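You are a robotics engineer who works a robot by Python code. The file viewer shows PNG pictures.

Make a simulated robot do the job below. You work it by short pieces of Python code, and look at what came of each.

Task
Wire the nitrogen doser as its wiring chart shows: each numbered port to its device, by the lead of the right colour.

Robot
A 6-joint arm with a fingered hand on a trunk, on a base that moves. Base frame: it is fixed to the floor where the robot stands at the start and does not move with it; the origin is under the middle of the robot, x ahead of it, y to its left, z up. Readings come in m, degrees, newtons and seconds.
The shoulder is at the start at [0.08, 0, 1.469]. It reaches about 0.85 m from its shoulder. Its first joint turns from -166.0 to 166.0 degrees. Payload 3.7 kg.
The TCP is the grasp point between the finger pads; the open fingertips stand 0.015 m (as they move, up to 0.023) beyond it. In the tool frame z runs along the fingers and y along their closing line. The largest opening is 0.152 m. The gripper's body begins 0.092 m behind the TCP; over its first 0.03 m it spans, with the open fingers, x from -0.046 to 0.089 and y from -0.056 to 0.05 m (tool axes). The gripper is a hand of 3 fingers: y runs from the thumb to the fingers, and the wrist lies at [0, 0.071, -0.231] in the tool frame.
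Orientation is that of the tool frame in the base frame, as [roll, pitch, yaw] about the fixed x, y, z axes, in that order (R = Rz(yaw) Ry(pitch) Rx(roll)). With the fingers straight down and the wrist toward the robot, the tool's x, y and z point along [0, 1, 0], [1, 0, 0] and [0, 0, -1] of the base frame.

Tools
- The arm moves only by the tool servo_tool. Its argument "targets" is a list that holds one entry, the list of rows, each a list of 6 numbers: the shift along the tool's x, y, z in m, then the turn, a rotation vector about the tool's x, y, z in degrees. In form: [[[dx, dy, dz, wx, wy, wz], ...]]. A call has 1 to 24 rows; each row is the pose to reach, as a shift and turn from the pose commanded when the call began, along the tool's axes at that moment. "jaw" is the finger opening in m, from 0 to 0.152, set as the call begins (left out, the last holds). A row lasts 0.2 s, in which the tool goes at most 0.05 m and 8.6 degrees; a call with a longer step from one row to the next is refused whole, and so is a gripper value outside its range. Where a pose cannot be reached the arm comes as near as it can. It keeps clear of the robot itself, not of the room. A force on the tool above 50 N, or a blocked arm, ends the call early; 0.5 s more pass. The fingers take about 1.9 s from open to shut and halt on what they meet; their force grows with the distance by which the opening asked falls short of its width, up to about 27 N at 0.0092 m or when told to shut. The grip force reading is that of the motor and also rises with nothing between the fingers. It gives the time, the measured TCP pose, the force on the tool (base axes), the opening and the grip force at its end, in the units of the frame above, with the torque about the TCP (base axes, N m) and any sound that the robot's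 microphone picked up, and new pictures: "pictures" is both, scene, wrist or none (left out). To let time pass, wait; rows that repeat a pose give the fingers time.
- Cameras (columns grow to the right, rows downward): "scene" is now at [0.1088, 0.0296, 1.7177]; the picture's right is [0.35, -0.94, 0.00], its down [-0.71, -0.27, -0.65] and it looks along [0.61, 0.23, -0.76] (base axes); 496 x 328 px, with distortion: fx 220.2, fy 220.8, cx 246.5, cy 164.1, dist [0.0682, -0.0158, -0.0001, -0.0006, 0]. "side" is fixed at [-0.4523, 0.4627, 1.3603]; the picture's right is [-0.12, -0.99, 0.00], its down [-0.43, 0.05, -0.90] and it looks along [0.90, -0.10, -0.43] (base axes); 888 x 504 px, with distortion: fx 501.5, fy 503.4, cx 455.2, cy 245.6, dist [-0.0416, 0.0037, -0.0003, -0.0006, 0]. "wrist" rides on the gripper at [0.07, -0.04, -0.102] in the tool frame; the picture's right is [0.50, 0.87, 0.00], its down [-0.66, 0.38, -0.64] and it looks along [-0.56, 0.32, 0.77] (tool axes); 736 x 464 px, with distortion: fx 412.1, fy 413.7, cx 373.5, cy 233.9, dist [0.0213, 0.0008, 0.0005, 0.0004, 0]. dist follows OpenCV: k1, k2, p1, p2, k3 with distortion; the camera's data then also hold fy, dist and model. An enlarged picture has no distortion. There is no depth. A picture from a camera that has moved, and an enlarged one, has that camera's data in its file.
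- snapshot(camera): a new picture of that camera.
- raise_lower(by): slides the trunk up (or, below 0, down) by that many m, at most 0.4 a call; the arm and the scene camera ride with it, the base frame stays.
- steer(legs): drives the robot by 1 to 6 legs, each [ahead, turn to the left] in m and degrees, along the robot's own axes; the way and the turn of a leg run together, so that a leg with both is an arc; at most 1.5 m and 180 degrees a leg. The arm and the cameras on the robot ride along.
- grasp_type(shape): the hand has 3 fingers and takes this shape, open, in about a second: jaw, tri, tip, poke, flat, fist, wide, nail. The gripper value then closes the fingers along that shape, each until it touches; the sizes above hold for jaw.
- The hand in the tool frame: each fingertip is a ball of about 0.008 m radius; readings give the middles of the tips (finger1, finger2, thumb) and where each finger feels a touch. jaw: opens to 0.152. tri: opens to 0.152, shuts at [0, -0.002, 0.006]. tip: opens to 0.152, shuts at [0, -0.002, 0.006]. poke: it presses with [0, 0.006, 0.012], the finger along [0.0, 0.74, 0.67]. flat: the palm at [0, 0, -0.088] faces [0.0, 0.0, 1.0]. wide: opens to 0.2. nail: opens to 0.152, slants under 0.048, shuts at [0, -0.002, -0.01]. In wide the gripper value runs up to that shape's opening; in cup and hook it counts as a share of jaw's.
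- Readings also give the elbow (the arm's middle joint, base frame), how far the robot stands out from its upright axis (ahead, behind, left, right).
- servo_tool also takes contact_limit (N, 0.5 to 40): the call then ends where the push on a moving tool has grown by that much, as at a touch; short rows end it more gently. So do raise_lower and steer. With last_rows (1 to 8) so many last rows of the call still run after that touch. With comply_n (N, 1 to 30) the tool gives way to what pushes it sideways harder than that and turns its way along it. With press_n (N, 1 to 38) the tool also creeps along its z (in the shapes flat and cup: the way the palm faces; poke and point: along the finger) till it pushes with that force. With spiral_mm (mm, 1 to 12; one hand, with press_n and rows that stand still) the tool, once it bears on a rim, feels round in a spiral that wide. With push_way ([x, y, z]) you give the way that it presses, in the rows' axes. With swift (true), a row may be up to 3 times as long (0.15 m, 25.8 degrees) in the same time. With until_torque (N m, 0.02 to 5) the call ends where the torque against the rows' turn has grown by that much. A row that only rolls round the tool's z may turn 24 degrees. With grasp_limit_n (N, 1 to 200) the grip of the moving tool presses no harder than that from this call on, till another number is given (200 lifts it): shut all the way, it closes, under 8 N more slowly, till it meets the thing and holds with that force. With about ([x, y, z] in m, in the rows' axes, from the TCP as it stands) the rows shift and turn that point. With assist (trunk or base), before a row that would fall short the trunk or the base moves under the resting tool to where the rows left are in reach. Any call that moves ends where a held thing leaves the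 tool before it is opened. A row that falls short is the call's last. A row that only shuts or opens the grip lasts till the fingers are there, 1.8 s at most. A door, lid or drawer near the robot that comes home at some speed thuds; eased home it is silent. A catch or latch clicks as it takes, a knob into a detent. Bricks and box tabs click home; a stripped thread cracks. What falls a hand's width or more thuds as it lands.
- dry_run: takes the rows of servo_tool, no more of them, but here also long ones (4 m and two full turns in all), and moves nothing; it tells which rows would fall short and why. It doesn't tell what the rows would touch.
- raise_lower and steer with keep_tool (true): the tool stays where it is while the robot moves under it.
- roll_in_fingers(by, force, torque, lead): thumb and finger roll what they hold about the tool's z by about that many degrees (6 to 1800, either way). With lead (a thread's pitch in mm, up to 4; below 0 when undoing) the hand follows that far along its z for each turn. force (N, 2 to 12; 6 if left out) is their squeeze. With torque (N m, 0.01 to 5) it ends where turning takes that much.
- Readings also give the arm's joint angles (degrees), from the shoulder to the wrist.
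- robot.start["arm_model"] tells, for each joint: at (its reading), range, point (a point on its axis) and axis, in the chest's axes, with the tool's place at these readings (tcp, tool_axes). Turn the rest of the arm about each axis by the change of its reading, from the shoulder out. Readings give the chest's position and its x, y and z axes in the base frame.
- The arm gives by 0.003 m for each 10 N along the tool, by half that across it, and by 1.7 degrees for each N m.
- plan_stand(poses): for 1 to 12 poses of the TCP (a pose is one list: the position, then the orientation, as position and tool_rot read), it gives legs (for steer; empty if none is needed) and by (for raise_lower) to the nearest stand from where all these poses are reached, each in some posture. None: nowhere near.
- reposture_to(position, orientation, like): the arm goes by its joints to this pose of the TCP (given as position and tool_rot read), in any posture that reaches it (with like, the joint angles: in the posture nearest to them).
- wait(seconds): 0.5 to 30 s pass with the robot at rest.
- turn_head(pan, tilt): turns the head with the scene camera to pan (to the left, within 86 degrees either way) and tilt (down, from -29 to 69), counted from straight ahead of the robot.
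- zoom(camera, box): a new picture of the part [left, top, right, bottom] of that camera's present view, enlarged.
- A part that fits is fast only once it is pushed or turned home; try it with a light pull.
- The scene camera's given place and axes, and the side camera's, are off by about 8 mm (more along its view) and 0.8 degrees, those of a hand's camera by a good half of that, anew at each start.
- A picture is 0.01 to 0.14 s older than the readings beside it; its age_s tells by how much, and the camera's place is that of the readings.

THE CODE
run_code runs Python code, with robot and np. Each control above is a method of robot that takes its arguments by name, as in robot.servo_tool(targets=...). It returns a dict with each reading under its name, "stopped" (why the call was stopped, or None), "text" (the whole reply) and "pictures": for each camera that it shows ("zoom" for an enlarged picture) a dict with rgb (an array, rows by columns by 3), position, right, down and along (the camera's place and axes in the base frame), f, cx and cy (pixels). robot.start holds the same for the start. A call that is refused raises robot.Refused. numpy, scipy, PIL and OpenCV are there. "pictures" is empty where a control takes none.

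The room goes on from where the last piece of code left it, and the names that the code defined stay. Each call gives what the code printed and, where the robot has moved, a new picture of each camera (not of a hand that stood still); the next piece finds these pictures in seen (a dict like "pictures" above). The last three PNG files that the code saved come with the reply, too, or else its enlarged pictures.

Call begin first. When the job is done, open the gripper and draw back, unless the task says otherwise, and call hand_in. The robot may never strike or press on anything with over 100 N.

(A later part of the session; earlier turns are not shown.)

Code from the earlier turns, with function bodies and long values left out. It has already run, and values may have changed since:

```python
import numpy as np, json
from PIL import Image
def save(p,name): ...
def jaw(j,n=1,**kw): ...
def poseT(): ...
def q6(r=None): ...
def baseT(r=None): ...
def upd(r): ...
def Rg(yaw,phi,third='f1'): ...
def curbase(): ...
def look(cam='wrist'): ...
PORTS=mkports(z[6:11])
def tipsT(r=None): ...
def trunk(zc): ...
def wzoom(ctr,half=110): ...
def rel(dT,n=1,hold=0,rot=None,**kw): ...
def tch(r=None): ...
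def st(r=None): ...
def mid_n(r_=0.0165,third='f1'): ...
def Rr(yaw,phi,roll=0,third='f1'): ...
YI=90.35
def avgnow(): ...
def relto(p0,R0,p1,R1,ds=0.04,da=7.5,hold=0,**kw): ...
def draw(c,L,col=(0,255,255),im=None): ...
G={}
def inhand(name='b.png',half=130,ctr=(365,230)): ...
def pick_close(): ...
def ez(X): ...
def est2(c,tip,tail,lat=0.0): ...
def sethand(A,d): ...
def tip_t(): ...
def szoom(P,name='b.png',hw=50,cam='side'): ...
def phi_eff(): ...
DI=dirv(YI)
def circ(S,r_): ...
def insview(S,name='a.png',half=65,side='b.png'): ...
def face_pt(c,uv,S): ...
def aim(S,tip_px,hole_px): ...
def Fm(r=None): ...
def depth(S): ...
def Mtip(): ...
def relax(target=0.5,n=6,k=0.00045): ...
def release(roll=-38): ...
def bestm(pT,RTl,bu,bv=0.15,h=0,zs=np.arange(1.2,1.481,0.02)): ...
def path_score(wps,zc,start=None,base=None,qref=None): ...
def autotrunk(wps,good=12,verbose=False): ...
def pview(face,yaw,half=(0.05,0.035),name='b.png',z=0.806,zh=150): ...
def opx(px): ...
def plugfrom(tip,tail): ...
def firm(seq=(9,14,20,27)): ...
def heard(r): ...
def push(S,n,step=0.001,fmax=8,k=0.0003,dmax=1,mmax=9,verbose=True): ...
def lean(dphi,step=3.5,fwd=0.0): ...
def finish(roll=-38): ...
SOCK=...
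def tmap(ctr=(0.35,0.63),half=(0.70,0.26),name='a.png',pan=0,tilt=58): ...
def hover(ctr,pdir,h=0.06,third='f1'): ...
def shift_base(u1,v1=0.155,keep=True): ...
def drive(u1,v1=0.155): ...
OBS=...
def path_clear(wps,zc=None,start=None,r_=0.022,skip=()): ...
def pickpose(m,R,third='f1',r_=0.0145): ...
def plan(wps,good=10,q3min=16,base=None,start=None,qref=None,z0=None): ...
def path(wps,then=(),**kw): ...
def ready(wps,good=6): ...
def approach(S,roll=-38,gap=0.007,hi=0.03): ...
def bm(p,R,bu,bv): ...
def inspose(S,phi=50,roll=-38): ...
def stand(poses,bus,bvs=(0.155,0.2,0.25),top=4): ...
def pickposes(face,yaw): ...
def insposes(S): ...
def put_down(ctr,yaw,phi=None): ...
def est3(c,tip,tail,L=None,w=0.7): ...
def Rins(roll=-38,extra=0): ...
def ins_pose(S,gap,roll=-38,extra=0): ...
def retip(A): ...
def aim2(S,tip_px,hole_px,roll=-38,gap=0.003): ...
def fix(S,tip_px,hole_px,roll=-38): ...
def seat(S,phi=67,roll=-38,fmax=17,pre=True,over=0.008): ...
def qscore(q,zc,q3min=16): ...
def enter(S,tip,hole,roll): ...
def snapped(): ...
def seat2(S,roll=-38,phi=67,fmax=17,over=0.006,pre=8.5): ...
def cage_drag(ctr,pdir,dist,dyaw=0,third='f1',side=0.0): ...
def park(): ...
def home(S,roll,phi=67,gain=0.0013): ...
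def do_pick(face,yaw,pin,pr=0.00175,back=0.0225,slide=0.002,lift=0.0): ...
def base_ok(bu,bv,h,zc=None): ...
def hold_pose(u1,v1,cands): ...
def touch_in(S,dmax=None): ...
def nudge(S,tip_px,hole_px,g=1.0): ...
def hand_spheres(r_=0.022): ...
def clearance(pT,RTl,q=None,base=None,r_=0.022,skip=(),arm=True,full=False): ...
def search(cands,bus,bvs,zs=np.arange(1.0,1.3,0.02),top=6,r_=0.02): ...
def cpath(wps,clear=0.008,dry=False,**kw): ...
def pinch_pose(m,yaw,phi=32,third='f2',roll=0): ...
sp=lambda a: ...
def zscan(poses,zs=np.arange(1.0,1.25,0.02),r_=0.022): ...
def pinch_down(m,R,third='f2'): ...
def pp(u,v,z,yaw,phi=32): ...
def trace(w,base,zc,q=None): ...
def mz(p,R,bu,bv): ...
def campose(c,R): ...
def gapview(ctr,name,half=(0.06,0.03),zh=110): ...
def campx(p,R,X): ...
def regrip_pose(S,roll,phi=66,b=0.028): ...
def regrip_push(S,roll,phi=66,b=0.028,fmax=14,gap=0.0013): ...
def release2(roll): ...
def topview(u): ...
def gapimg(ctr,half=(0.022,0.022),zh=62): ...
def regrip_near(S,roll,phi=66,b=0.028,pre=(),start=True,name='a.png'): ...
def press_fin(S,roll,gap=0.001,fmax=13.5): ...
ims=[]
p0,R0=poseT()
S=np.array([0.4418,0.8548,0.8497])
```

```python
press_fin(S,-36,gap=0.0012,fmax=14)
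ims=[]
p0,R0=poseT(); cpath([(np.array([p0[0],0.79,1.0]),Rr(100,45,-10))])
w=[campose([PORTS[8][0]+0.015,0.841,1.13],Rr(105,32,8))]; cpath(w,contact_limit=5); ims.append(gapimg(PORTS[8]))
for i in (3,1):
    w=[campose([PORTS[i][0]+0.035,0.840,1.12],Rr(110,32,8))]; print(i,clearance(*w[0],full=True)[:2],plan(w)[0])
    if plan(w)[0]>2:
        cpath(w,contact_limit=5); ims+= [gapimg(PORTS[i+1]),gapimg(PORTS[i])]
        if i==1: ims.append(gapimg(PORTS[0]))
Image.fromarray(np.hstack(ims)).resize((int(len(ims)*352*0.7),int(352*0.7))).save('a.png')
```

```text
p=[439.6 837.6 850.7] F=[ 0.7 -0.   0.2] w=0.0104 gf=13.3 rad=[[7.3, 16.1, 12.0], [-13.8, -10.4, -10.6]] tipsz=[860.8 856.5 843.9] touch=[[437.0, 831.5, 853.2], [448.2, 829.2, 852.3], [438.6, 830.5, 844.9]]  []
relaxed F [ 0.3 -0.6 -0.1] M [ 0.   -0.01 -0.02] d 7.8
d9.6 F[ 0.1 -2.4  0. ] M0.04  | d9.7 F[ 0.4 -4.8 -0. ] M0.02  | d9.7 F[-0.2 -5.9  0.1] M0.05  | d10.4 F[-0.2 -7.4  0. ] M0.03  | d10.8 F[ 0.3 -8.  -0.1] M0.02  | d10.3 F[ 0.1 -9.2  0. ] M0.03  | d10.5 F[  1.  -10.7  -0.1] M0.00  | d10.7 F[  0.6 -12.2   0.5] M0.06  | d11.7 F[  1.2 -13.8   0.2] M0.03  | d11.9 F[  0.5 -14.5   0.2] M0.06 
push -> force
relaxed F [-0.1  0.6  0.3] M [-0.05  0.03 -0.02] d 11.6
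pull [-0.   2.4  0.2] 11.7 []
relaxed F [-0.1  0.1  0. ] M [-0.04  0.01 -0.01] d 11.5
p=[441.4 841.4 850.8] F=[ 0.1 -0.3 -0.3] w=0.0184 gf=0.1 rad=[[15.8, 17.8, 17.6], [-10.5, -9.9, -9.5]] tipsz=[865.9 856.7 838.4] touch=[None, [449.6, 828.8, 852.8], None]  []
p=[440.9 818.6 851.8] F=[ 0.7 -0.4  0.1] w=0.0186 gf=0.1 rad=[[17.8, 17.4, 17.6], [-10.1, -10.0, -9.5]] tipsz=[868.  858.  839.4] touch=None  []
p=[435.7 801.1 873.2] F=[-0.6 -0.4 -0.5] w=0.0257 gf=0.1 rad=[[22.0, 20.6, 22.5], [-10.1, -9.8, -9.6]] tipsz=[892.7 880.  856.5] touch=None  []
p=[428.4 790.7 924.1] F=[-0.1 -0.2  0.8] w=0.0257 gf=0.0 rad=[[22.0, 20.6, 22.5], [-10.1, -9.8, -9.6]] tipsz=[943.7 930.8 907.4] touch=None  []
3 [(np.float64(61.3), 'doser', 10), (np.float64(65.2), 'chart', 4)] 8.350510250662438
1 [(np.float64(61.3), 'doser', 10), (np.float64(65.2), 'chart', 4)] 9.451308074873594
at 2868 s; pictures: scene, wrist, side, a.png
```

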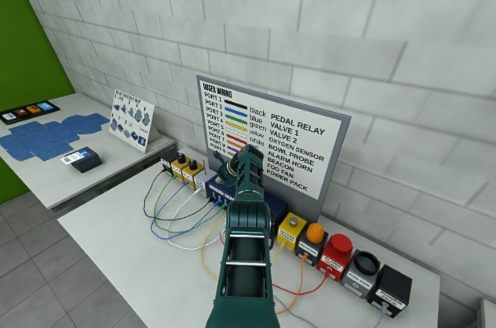

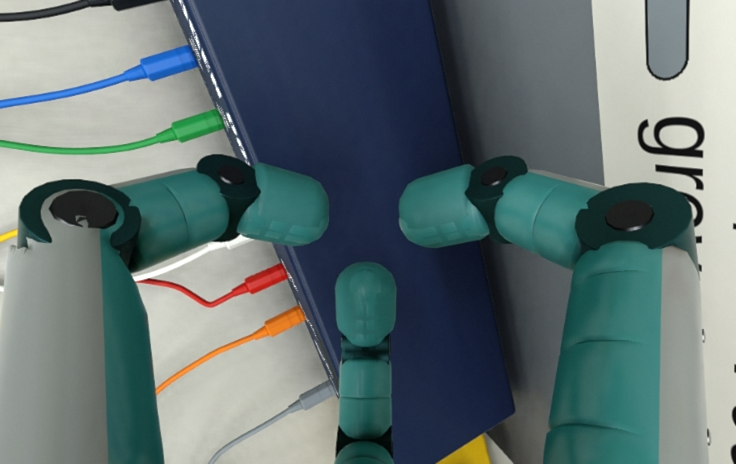

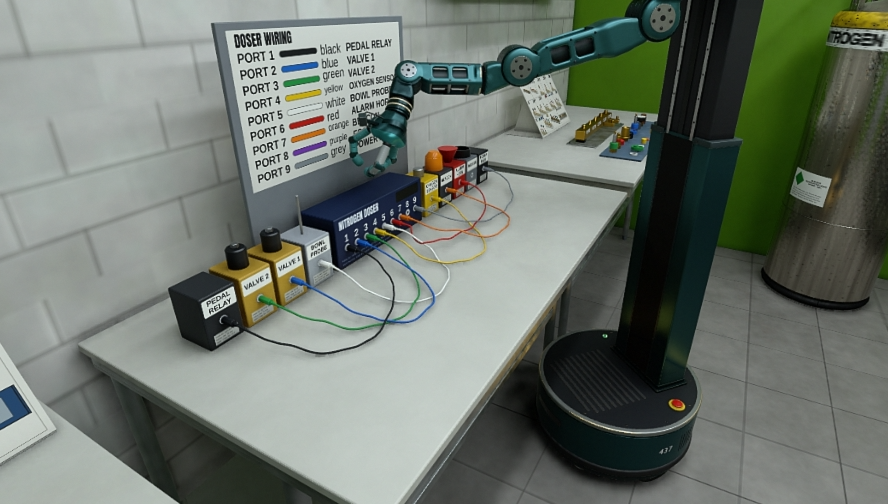

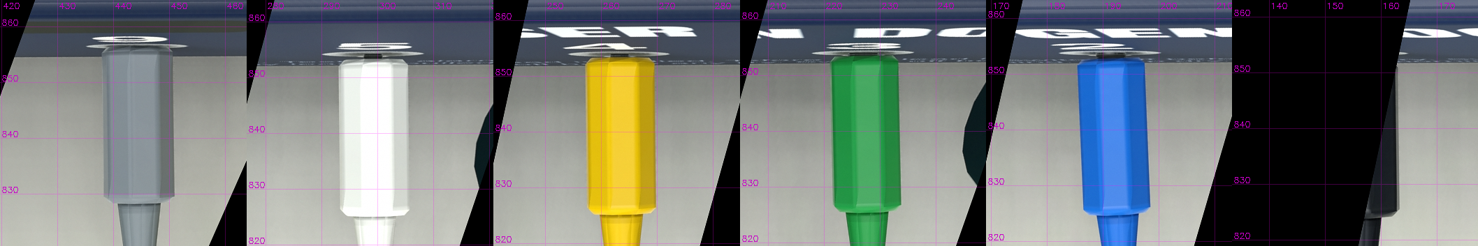

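```python
for y in (175,180,185):
    for mv in (1.010,1.014,1.018):
        row=[]
        for ph in (24,32):
            p,R=pp(0.624,mv,0.810,y,ph); row.append([(float(a),b,c) for a,b,c in clearance(p,R,r_=0.028,full=True)[:2]])
        print(y,mv,row)
cands=[(f'{y},{mv},{ph}',pp(0.624,mv,0.810,y,ph)) for y in (178,182) for mv in (1.014,1.017) for ph in (28,32)]
o=search(cands,np.arange(0.60,0.86,0.04),(0.298,),r_=0.028,top=8)
```

```text
175 1.01 [[(-5.3, 'beacon', 4), (-1.6, 'horn', 5)], [(-5.4, 'beacon', 4), (-2.8, 'horn', 5)]]
175 1.014 [[(-1.3, 'beacon', 4), (2.1, 'horn', 5)], [(-1.5, 'beacon', 4), (0.8, 'horn', 4)]]
175 1.018 [[(2.7, 'beacon', 4), (5.6, 'horn', 4)], [(2.5, 'beacon', 4), (4.2, 'horn', 4)]]
180 1.01 [[(-1.7, 'beacon', 4), (-1.4, 'horn', 4)], [(-2.2, 'horn', 4), (-0.6, 'beacon', 4)]]
180 1.014 [[(2.1, 'beacon', 4), (2.3, 'horn', 4)], [(1.7, 'horn', 4), (2.9, 'beacon', 4)]]
180 1.018 [[(6.0, 'beacon', 4), (6.1, 'horn', 4)], [(5.7, 'horn', 4), (6.6, 'beacon', 4)]]
185 1.01 [[(-3.5, 'chart', 12), (0.9, 'horn', 4)], [(-2.8, 'chart', 12), (1.1, 'horn', 4)]]
185 1.014 [[(0.5, 'chart', 12), (4.9, 'horn', 4)], [(1.2, 'chart', 12), (5.1, 'horn', 4)]]
185 1.018 [[(4.5, 'chart', 12), (8.9, 'horn', 4)], [(5.2, 'chart', 12), (9.1, 'horn', 4)]]
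(np.float64(19.9), '182,1.017,28', np.float64(17.9), [(np.float64(5.9), 'horn', 4), (np.float64(6.3), 'chart', 12), (np.float64(7.2), 'beacon', 4)], array([0.8  , 0.298, 0.   , 1.12 ]), array([ -11.,   66.,   34.,   -0.,  -66., -133.]))
(np.float64(19.9), '182,1.017,32', np.float64(14.9), [(np.float64(5.9), 'horn', 4), (np.float64(6.5), 'chart', 12), (np.float64(7.7), 'beacon', 4)], array([0.8  , 0.298, 0.   , 1.14 ]), array([  -9.,   65.,   31.,    4.,  -61., -134.]))
(np.float64(17.8), '178,1.017,32', np.float64(15.6), [(np.float64(3.8), 'beacon', 4), (np.float64(3.8), 'horn', 4), (np.float64(6.3), 'horntop', 36)], array([0.84 , 0.298, 0.   , 1.12 ]), array([ -13.,   67.,   32.,   -1.,  -63., -125.]))
(np.float64(17.6), '178,1.017,28', np.float64(15.1), [(np.float64(3.6), 'beacon', 4), (np.float64(4.2), 'horn', 4), (np.float64(8.8), 'chart', 14)], array([0.84 , 0.298, 0.   , 1.1  ]), array([ -15.,   69.,   31.,   -6.,  -67., -124.]))
(np.float64(16.9), '182,1.014,28', np.float64(14.5), [(np.float64(2.9), 'horn', 4), (np.float64(3.3), 'chart', 12), (np.float64(4.5), 'beacon', 4)], array([0.84 , 0.298, 0.   , 1.1  ]), array([ -14.,   70.,   31.,   -3.,  -66., -129.]))
(np.float64(16.9), '182,1.014,32', np.float64(17.3), [(np.float64(2.9), 'horn', 4), (np.float64(3.0), 'horntop', 33), (np.float64(3.5), 'chart', 12)], array([0.84 , 0.298, 0.   , 1.1  ]), array([ -13.,   68.,   33.,    2.,  -66., -129.]))
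(np.float64(15.0), '178,1.014,32', np.float64(22.0), [(np.float64(1.0), 'beacon', 4), (np.float64(1.0), 'horn', 4), (np.float64(4.8), 'horntop', 34)], array([0.6  , 0.298, 0.   , 1.14 ]), array([  10.,   62.,   38.,   13.,  -67., -150.]))
(np.float64(14.7), '178,1.014,28', 23.7, [(np.float64(0.7), 'beacon', 4), (np.float64(1.4), 'horn', 4), (np.float64(2.9), 'horntop', 34)], array([0.6  , 0.298, 0.   , 1.12 ]), array([   9.,   62.,   43.,    8.,  -72., -148.]))
at 2868 s; pictures: none, as the robot has not moved
```

```python
bu,bv,h=baseT(); p0,R0=poseT()
cpath([(p0+[0.02,-0.08,0.03],Rr(115,42,0)),([bu-0.56*np.sin(np.radians(h+5)),bv+0.56*np.cos(np.radians(h+5)),1.08],Rr(95+h,55,-15))]); st()
r=upd(robot.steer(legs=[[0,float(-h)]])); bu,bv,h=baseT(); print(baseT())
r=upd(robot.steer(legs=[[float(0.298-bv),0]])); print(baseT(),r['stopped']); st()
RP=Rg(182,30,'f2'); mP=np.array([0.623,1.016,0.809]); pP=mP-RP@mid_n(0.0145,'f2')
wP=[([0.78,0.93,1.08],Rg(90,65,'f1')@sp(-60)),([0.80,0.95,1.07],Rg(95,45,'f2')),([0.80,0.99,1.03],Rg(150,32,'f2')),([0.76,1.025,0.99],RP),([0.72,1.025,0.90],RP),(pP+[0.05,0.006,0.06],RP)]
_=cpath(wP,dry=True)
```

```text
p=[ 334.4  616.9 1083.2] F=[-0.5  0.   0.4] w=0.0258 gf=0.0 rad=[[22.0, 20.6, 22.5], [-10.1, -9.8, -9.6]] tipsz=[1106.3 1085.5 1074.5] touch=None  []
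(np.float64(0.7883346395188057), np.float64(0.2891131891400923), np.float64(-0.6000000000000014))
(np.float64(0.7851810286139582), np.float64(0.2998250861831388), np.float64(-0.6000000000000014)) None
p=[ 747.5  856.5 1081. ] F=[-0.1  0.1 -0.9] w=0.0258 gf=0.1 rad=[[22.0, 20.6, 22.5], [-10.1, -9.8, -9.6]] tipsz=[1104.1 1083.3 1072.4] touch=None  []
worst 7.0 last 7.0 [[0.78, 0.93, 1.08], [0.8, 0.95, 1.07], [0.8, 0.983, 1.037], np.float64(1.22), [0.8, 0.99, 1.03], [0.76, 1.025, 0.99], [0.72, 1.025, 0.9], [0.662, 1.022, 0.864]]
at 2877 s; pictures: scene, wrist, side
```

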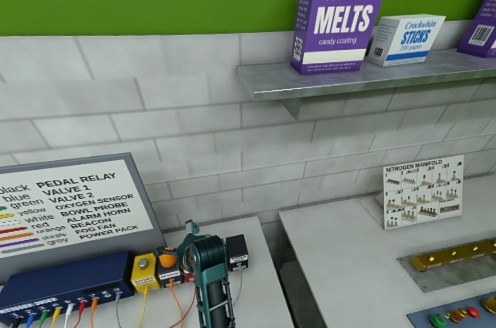

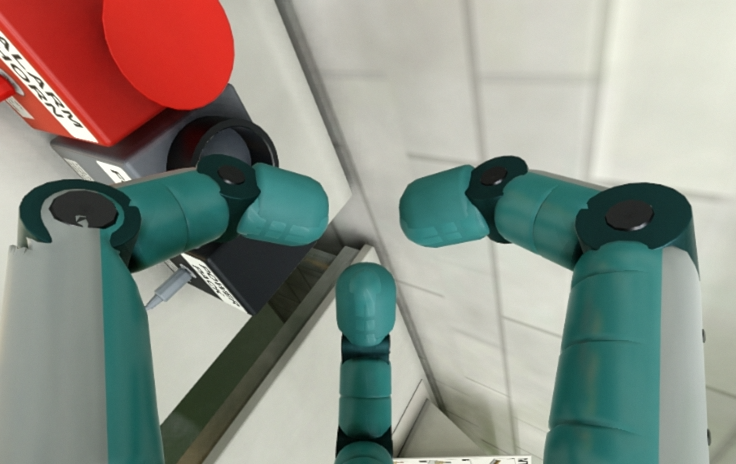

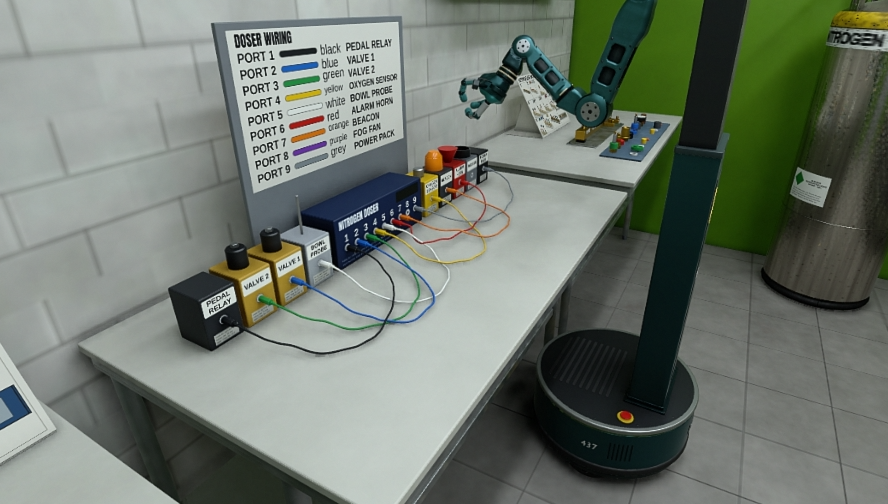

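```python
cpath(wP[:2],ds=0.02,da=5); cpath(wP[2:],ds=0.01,da=4,contact_limit=5); st(); print(q6(),curbase()[0])
zscan([poseT(),(pP+[0,0,0.02],RP),(pP-[0,0,0.003],RP),pp(0.70,1.022,0.83,180,30),pp(0.80,1.025,0.84,178,32)],zs=np.arange(1.06,1.25,0.02),r_=0.029)
jaw(0.046,n=2,grasp_limit_n=5); cz=pview([0.632,1.0,0],0,half=(0.055,0.06),zh=200); szoom([0.66,0.98,0.93],'a.png',hw=90)
```

```text
p=[ 661.  1021.9  863.2] F=[0.3 0.5 0.6] w=0.0258 gf=0.2 rad=[[22.0, 20.6, 22.5], [-10.1, -9.8, -9.6]] tipsz=[866.4 882.  865.9] touch=None  []
[  -4.3   64.6   27.2    6.   -57.7 -140.5] [0.7861 0.2975 1.2212]
1.06 [(27, 11), (27, 1), (25, -15), (27, 9), (24, 11)]
1.08 [(27, 11), (27, 5), (25, -10), (29, 9), (24, 11)]
1.1 [(27, 11), (25, 5), (23, -4), (28, 9), (23, 11)]
1.12 [(26, 11), (23, 5), (20, 2), (26, 9), (21, 11)]
1.14 [(25, 11), (21, 5), (16, 5), (24, 9), (18, 11)]
1.16 [(23, 11), (17, 5), (10, 5), (20, 9), (14, 11)]
1.18 [(20, 11), (11, 5), None, (16, 9), (7, 11)]
1.2 [(16, 11), None, None, (8, 9), None]
1.22 [(10, 11), None, None, None, None]
1.24 [None, None, None, None, None]
at 2902 s; pictures: scene, wrist, side, b.png, a.png
```

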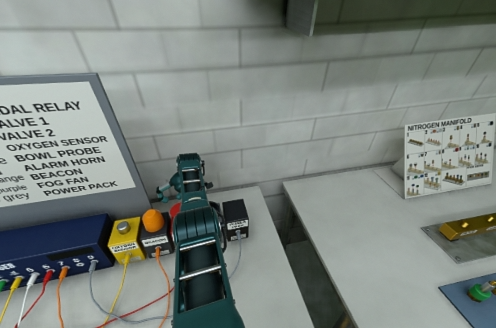

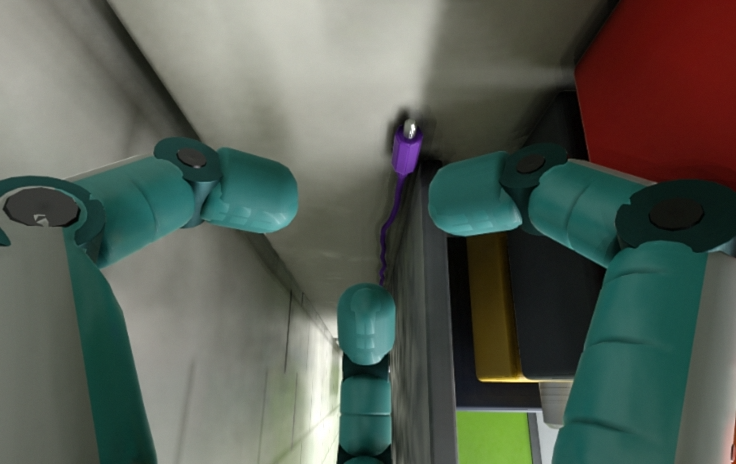

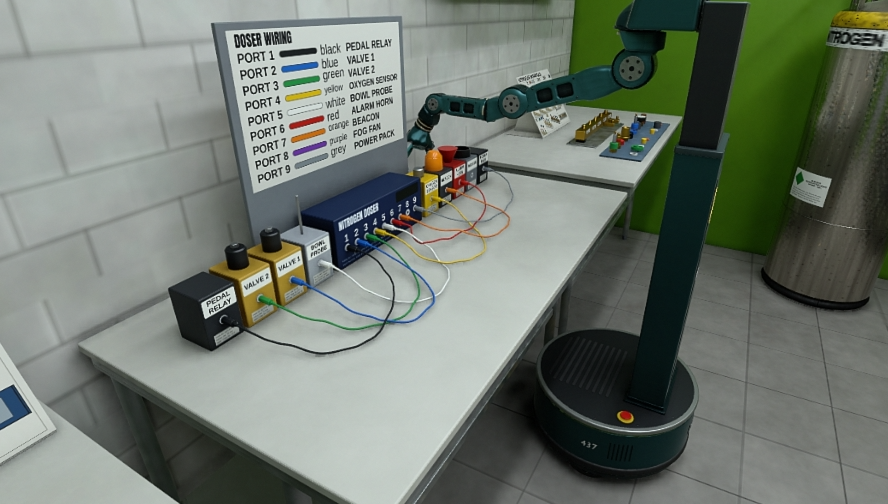

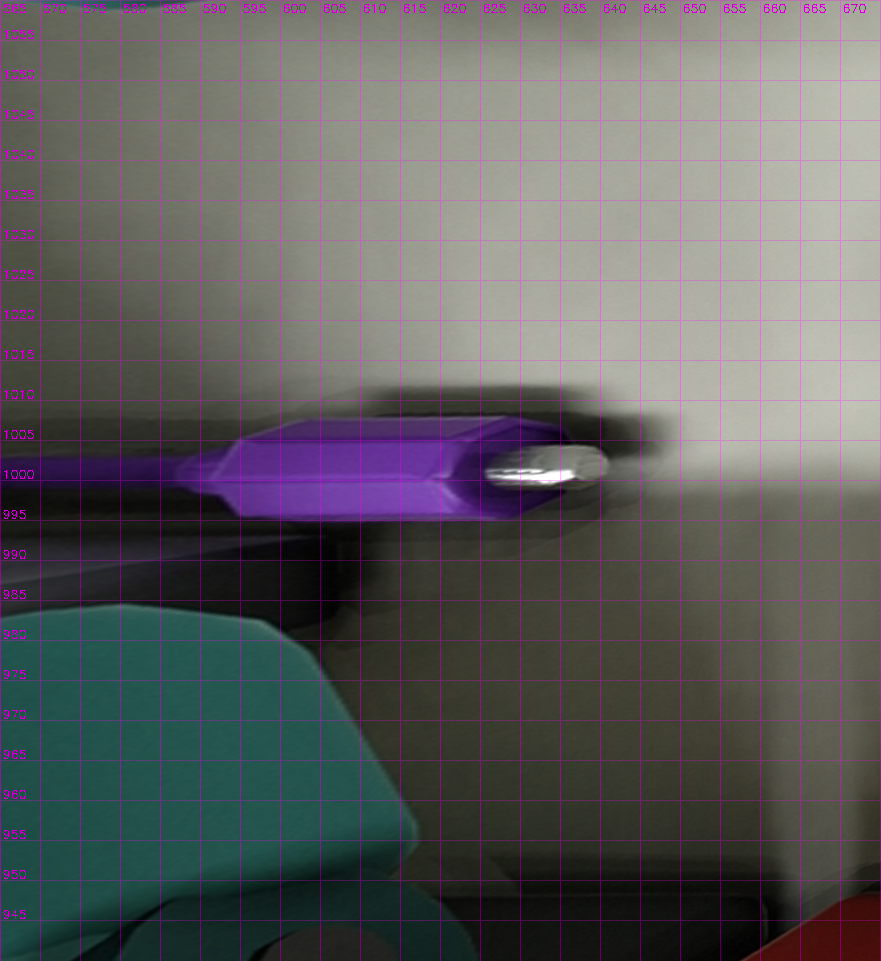

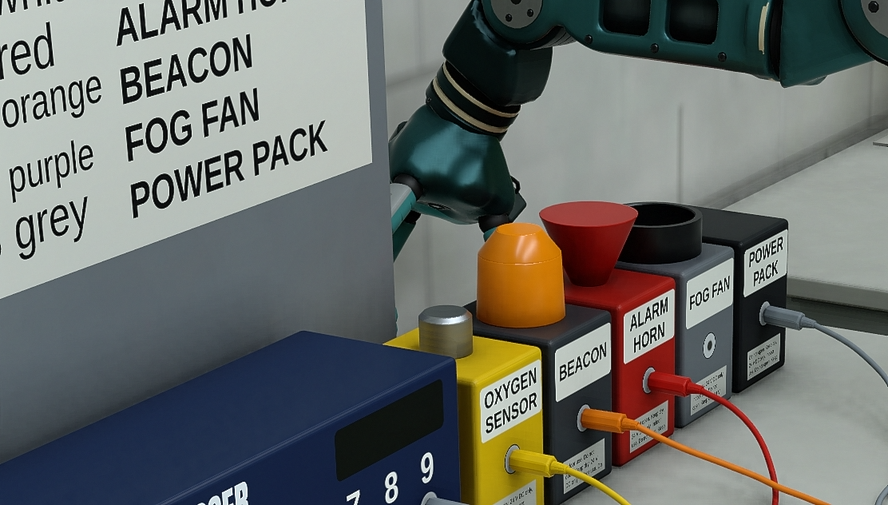

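```python
OBS['chart']=([-0.003,0.980,0.8],[0.6,0.994,1.35])
trunk(1.14); look()
mP=np.array([0.622,1.0125,0.809]); pP=mP-RP@mid_n(0.0145,'f2')
print(clearance(pP,RP,r_=0.031,full=True))
p0,R0=avgnow(); r=relto(p0,R0,pP+[0,0.002,0.028],RP,ds=0.005,hold=1,contact_limit=3); st(); print(tipsT().round(4))
save(wzoom((400,200),200),'a.png')
```

```text
[(np.float64(0.3), 'horn', 4), (np.float64(1.7), 'beacon', 4), (np.float64(5.9), 'chart', 12)]
p=[ 608.8 1015.1  831.5] F=[-0.9 -0.   0. ] w=0.0472 gf=0.1 rad=[[31.1, 31.0, 31.9], [-10.1, -10.4, -10.3]] tipsz=[832.3 856.  832.5] touch=None  []
[[0.6283 0.9889 0.8323]
 [0.5871 1.0138 0.856 ]
 [0.6269 1.0433 0.8325]]
at 2907 s; pictures: scene, wrist, side, a.png
```

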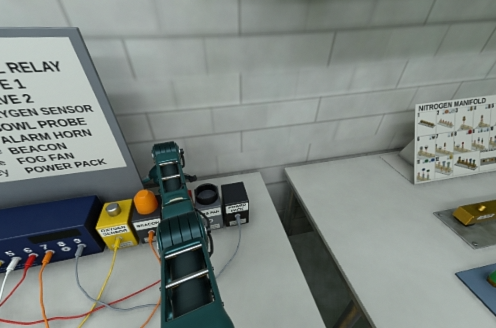

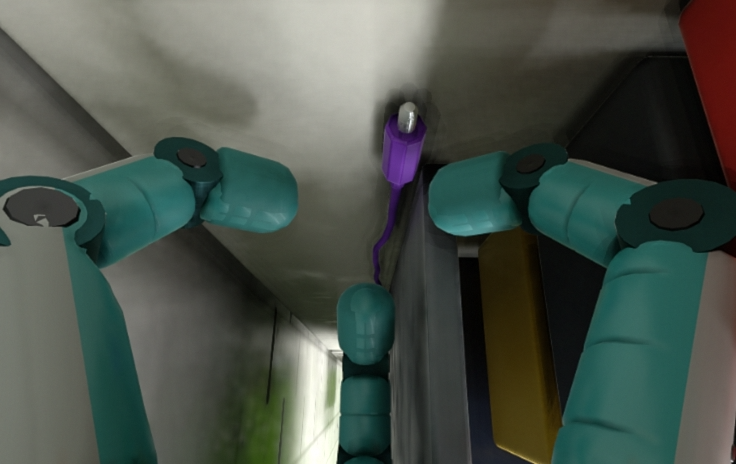

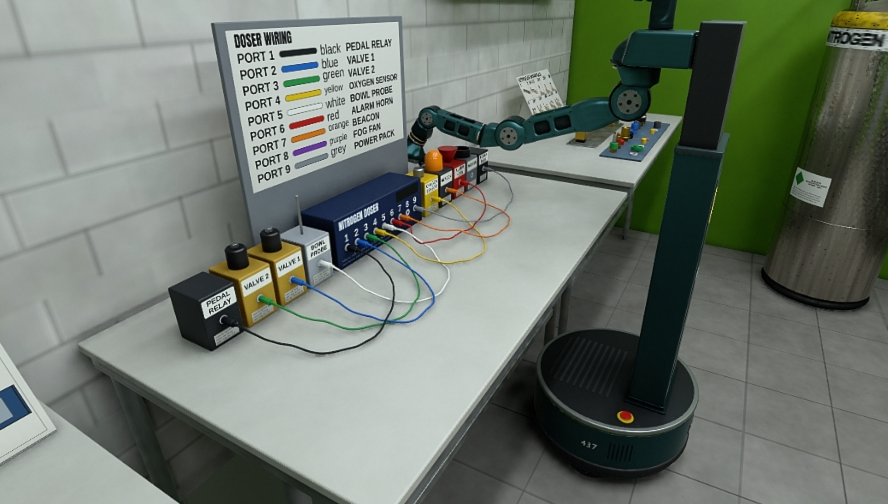

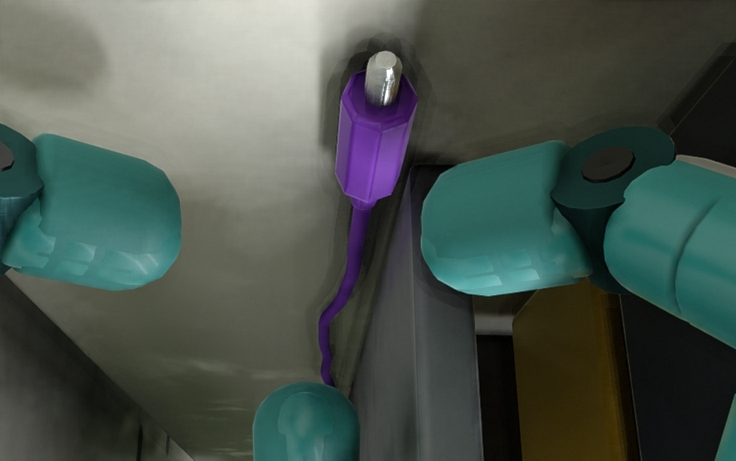

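```python
pinch_down(mP,RP); print(tipsT().round(4))
```

```text
p=[ 613.1 1013.6  821.5] F=[-0.9  5.1  0.1] w=0.0473 gf=0.2 rad=[[31.1, 31.0, 31.9], [-10.1, -10.4, -10.3]] tipsz=[822.3 846.1 822.4] touch=[[669.2, 946.2, 847.0], None, None] stopped in row 4: the force on the tool changed by as much as was asked; the commanded pose now lies on the row's line, as far along as the tool got []
Traceback (most recent call last):
  File "code288", line 1, in <module>
    pinch_down(mP,RP); print(tipsT().round(4))
    ~~~~~~~~~~^^^^^^^
  File "code204", line 5, in pinch_down
    if r['stopped']: st(); raise RuntimeError('touch on the way')
                           ^^^^^^^^^^^^^^^^^^^^^^^^^^^^^^^^^^^^^^
RuntimeError: touch on the way
at 2909 s; pictures: scene, wrist, side
```

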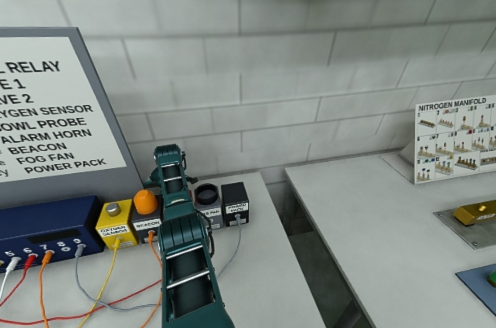

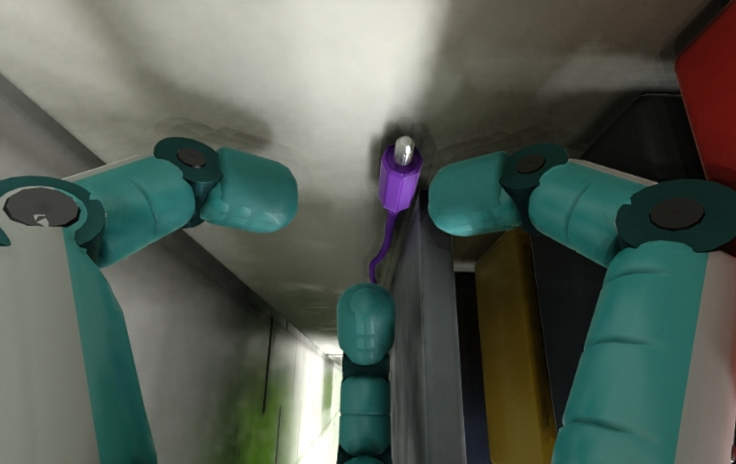

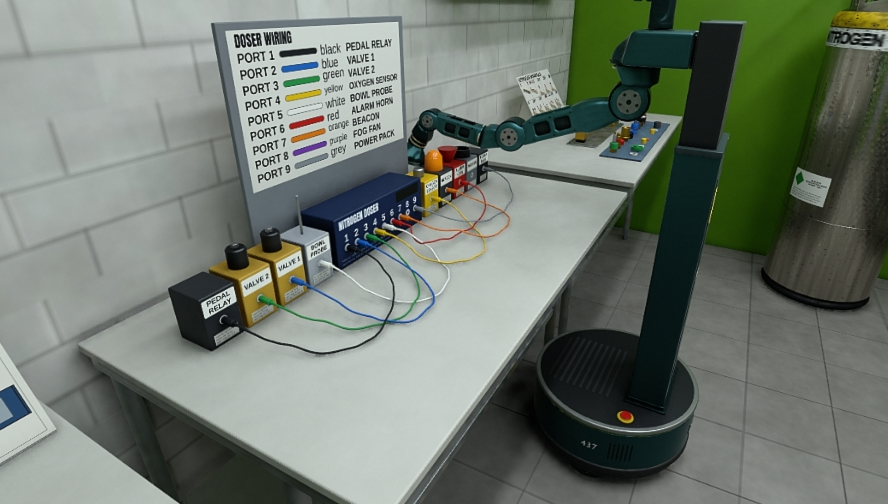

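```python
r=rel([0,0.0025,0],n=1,hold=2); st()
RP=Rg(185,30,'f2'); p0,R0=avgnow(); m=p0+R0@mid_n(0.031,'f2'); print(m)
m1=np.array([m[0]-0.002,m[1]-0.0005,m[2]]); r=relto(p0,R0,m1-RP@mid_n(0.031,'f2'),RP,hold=2,contact_limit=3); st()
r=rel([0,0,-0.018],n=12,contact_limit=3); st(); print(tipsT().round(4)); look(); save(wzoom((400,200),200),'a.png')
```

```text
p=[ 612.6 1013.7  822.1] F=[0.3 1.1 0.1] w=0.048 gf=0.0 rad=[[32.2, 31.0, 31.9], [-10.6, -10.4, -10.3]] tipsz=[823.4 846.6 823. ] touch=[[669.9, 946.0, 847.2], None, None]  []
[0.631  1.0143 0.823 ]
p=[ 610.7 1013.9  822.1] F=[-0.5  0.3 -0.1] w=0.0478 gf=0.1 rad=[[31.9, 31.0, 31.9], [-9.9, -10.4, -10.3]] tipsz=[822.8 846.6 823.2] touch=None  []
p=[ 610.9 1013.2  808. ] F=[-0.8  0.4  0.6] w=0.0468 gf=0.0 rad=[[31.6, 31.0, 31.9], [-10.0, -10.4, -10.3]] tipsz=[808.4 832.5 809.1] touch=[[634.2, 988.2, 799.3], None, [627.9, 1042.9, 798.3]] stopped in row 11: the force on the tool changed by as much as was asked; the commanded pose now lies on the row's line, as far along as the tool got []
[[0.6323 0.9878 0.8084]
 [0.5893 1.0107 0.8325]
 [0.6276 1.0423 0.8091]]
at 2914 s; pictures: scene, wrist, side, a.png
```

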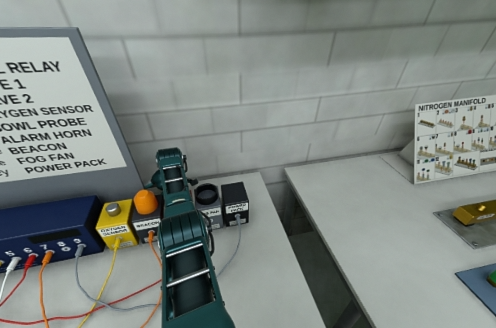

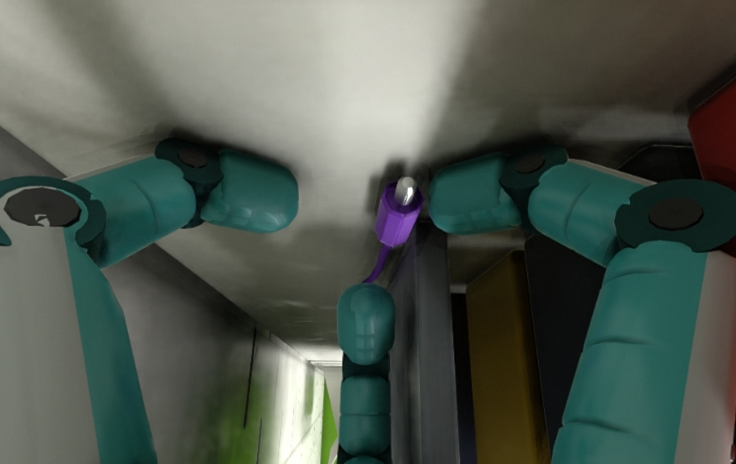

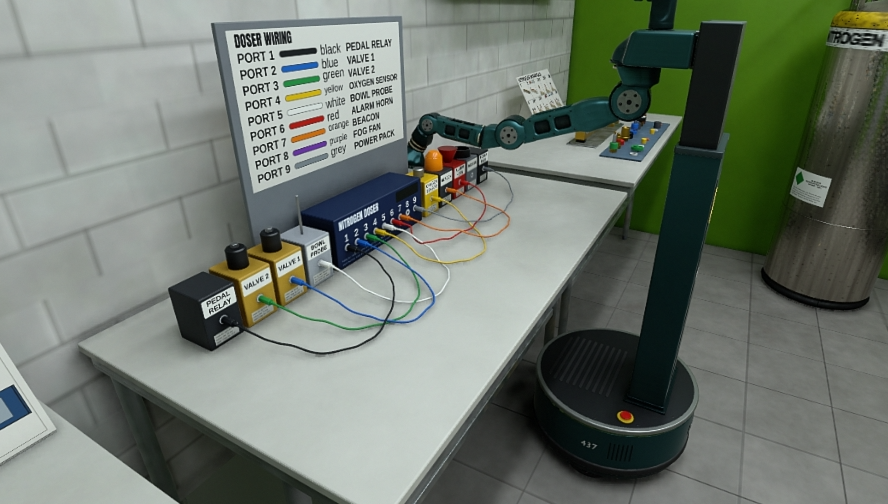

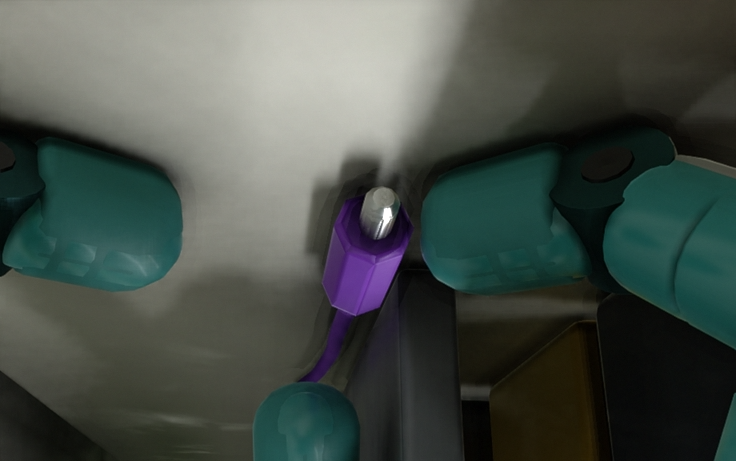

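```python
r=rel([-0.0045,0.0005,0.0006],n=2,hold=1,contact_limit=3); st()
r=rel([0,0,-0.001],n=2,hold=2,jaw=0.037); st()
r=rel([0,-0.001,-0.0012],n=2,hold=2,jaw=0.028); st(); print(tipsT().round(4)); look(); save(wzoom((375,215),150),'a.png')
```

```text
p=[ 607.1 1013.4  808.7] F=[-0.1  0.1 -0.6] w=0.0475 gf=0.0 rad=[[31.6, 31.0, 31.9], [-10.6, -10.4, -10.3]] tipsz=[810.3 833.2 809.8] touch=None  []
p=[ 606.3 1014.6  806.8] F=[ 0.2 -0.6 -0.5] w=0.0352 gf=0.0 rad=[[26.2, 26.1, 26.9], [-9.6, -9.6, -9.2]] tipsz=[808.3 828.1 808.1] touch=None  []
p=[ 605.  1012.2  807.4] F=[-0.1  0.2 -0.3] w=0.0277 gf=0.0 rad=[[22.0, 21.6, 23.3], [-9.9, -9.7, -10.8]] tipsz=[810.5 826.6 811. ] touch=None  []
[[0.6209 0.9944 0.8105]
 [0.5911 1.0112 0.8266]
 [0.6188 1.0336 0.811 ]]
at 2918 s; pictures: scene, wrist, side, a.png
```

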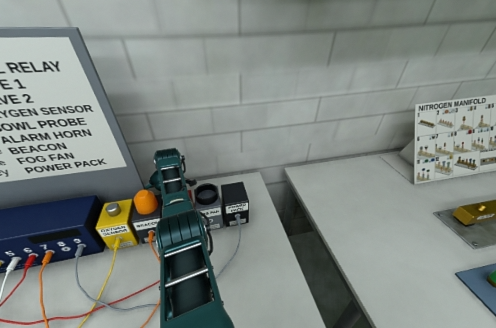

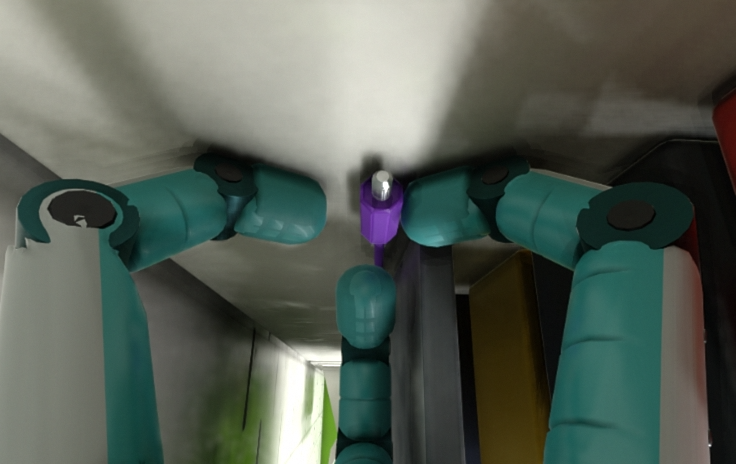

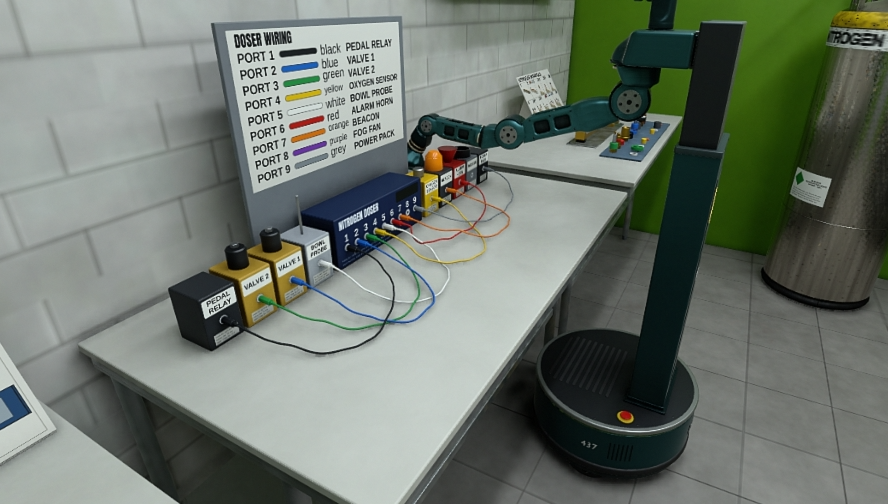

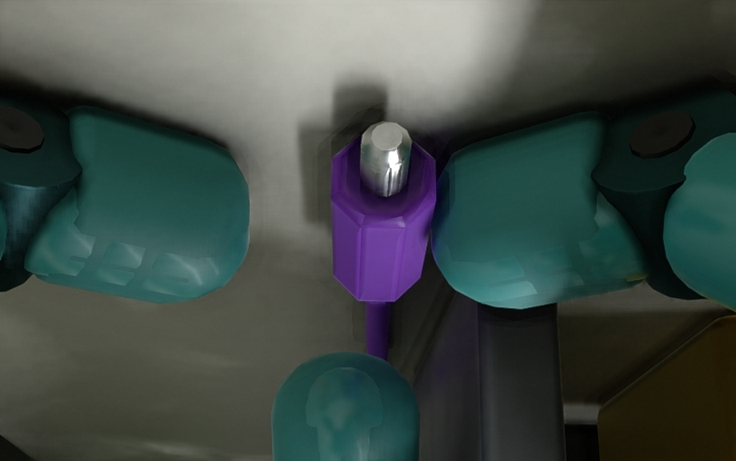

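```python
r=rel([0.0035,-0.001,0],n=2,hold=1,contact_limit=3); Rn=poseT()[1]
r=upd(robot.servo_tool(targets=[[[0,0,0,0,0,0]]*3],press_n=3.5,push_way=list(map(float,Rn.T@[0,0,-1])),pictures='wrist')); st(); print(tipsT().round(4))
r=rel([0,0,-0.0018],hold=5,jaw=0.0,grasp_limit_n=5); st()
r=rel([0.004,0.002,0.016],n=5,hold=1); st(); save(wzoom((365,215),130),'a.png')
```

```text
p=[ 608.3 1011.2  807. ] F=[0.  0.6 2.2] w=0.0277 gf=0.0 rad=[[22.0, 21.6, 22.6], [-9.9, -9.7, -10.3]] tipsz=[810.  826.1 810.2] touch=[[626.0, 993.6, 801.5], None, None]  []
[[0.6243 0.9934 0.81  ]
 [0.5945 1.0101 0.8261]
 [0.6219 1.0317 0.8102]]
p=[ 609.7 1011.   803.5] F=[ 0.7 -1.   4.5] w=0.0137 gf=5.2 rad=[[13.3, 14.7, 14.9], [-11.1, -9.6, -10.5]] tipsz=[809.8 819.1 809.1] touch=[[620.9, 1007.2, 804.1], [604.5, 1011.2, 809.8], [620.7, 1017.9, 807.0]]  []
p=[ 613.1 1012.2  820.3] F=[-0.7  0.4  0.2] w=0.013 gf=3.7 rad=[[12.8, 12.8, 14.9], [-9.6, -9.7, -9.9]] tipsz=[825.5 835.1 825.1] touch=[[623.7, 1008.0, 820.8], [609.5, 1012.5, 826.9], [624.5, 1019.8, 824.3]]  []
at 2922 s; pictures: scene, wrist, side, a.png
```

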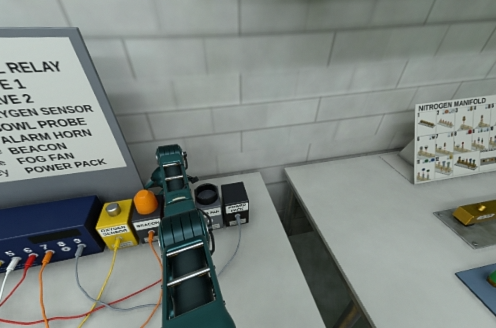

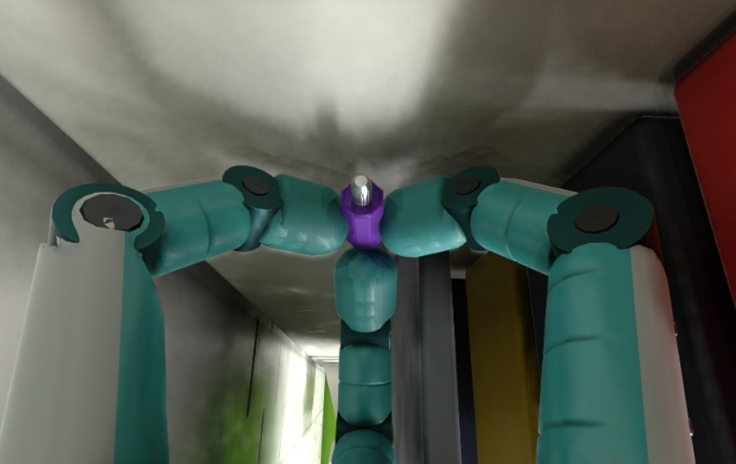

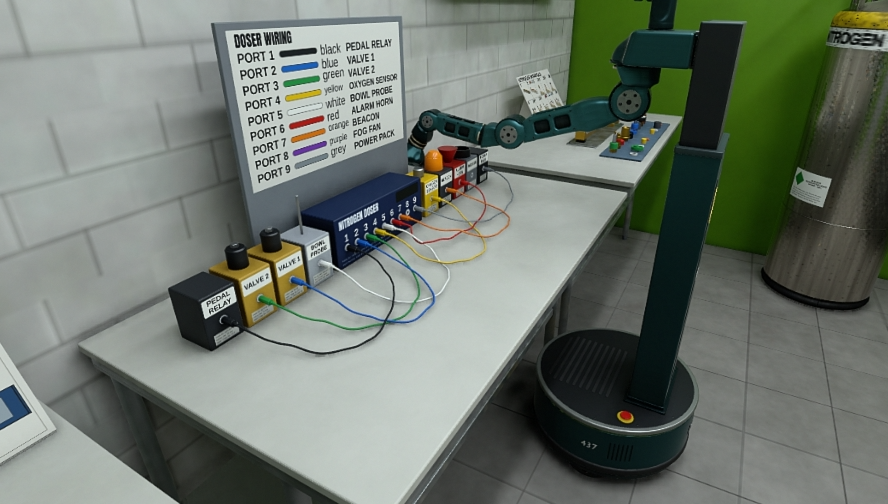

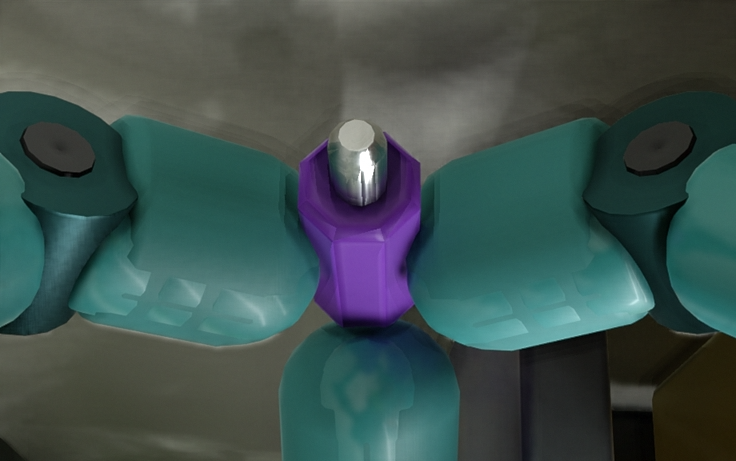

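```python
firm((8,12,16))
wL=[pp(0.66,1.022,0.835,182,30),pp(0.78,1.025,0.845,178,32),pp(0.88,1.025,0.86,172,32),pp(0.92,1.02,1.02,160,35),pp(0.935,1.0,1.18,120,55),pp(0.945,0.99,1.34,100,75),pp(0.99,0.985,1.355,90,75)]
_=cpath(wL,dry=True)
cpath(wL[:2],ds=0.008,da=3,contact_limit=3); st(); save(look()['pictures']['wrist'],'a.png')
```

```text
p=[ 612.7 1013.7  820.3] F=[-0.1 -0.   0.1] w=0.012 gf=11.6 rad=[[13.5, 12.8, 13.9], [-11.3, -9.7, -10.7]] tipsz=[826.9 835.1 826. ] touch=[[620.9, 1009.2, 821.0], [609.6, 1013.1, 827.3], [622.6, 1020.9, 822.0]]  []
worst 2.0 last 10.3 [[0.649, 1.022, 0.83], [0.769, 1.025, 0.84], [0.869, 1.027, 0.855], [0.909, 1.024, 1.016], [0.923, 1.014, 1.135], np.float64(1.34), [0.929, 1.011, 1.18], [0.943, 1.001, 1.344], [0.99, 0.997, 1.359]]
p=[ 768.3 1026.   841.1] F=[-0.6  1.5 -0.3] w=0.0118 gf=11.5 rad=[[13.5, 12.8, 13.9], [-11.3, -9.7, -10.7]] tipsz=[847.4 856.1 846.5] touch=[[777.7, 1020.7, 841.4], [764.6, 1024.9, 848.0], [778.8, 1030.6, 842.8]]  []
at 2935 s; pictures: scene, wrist, side, a.png
```

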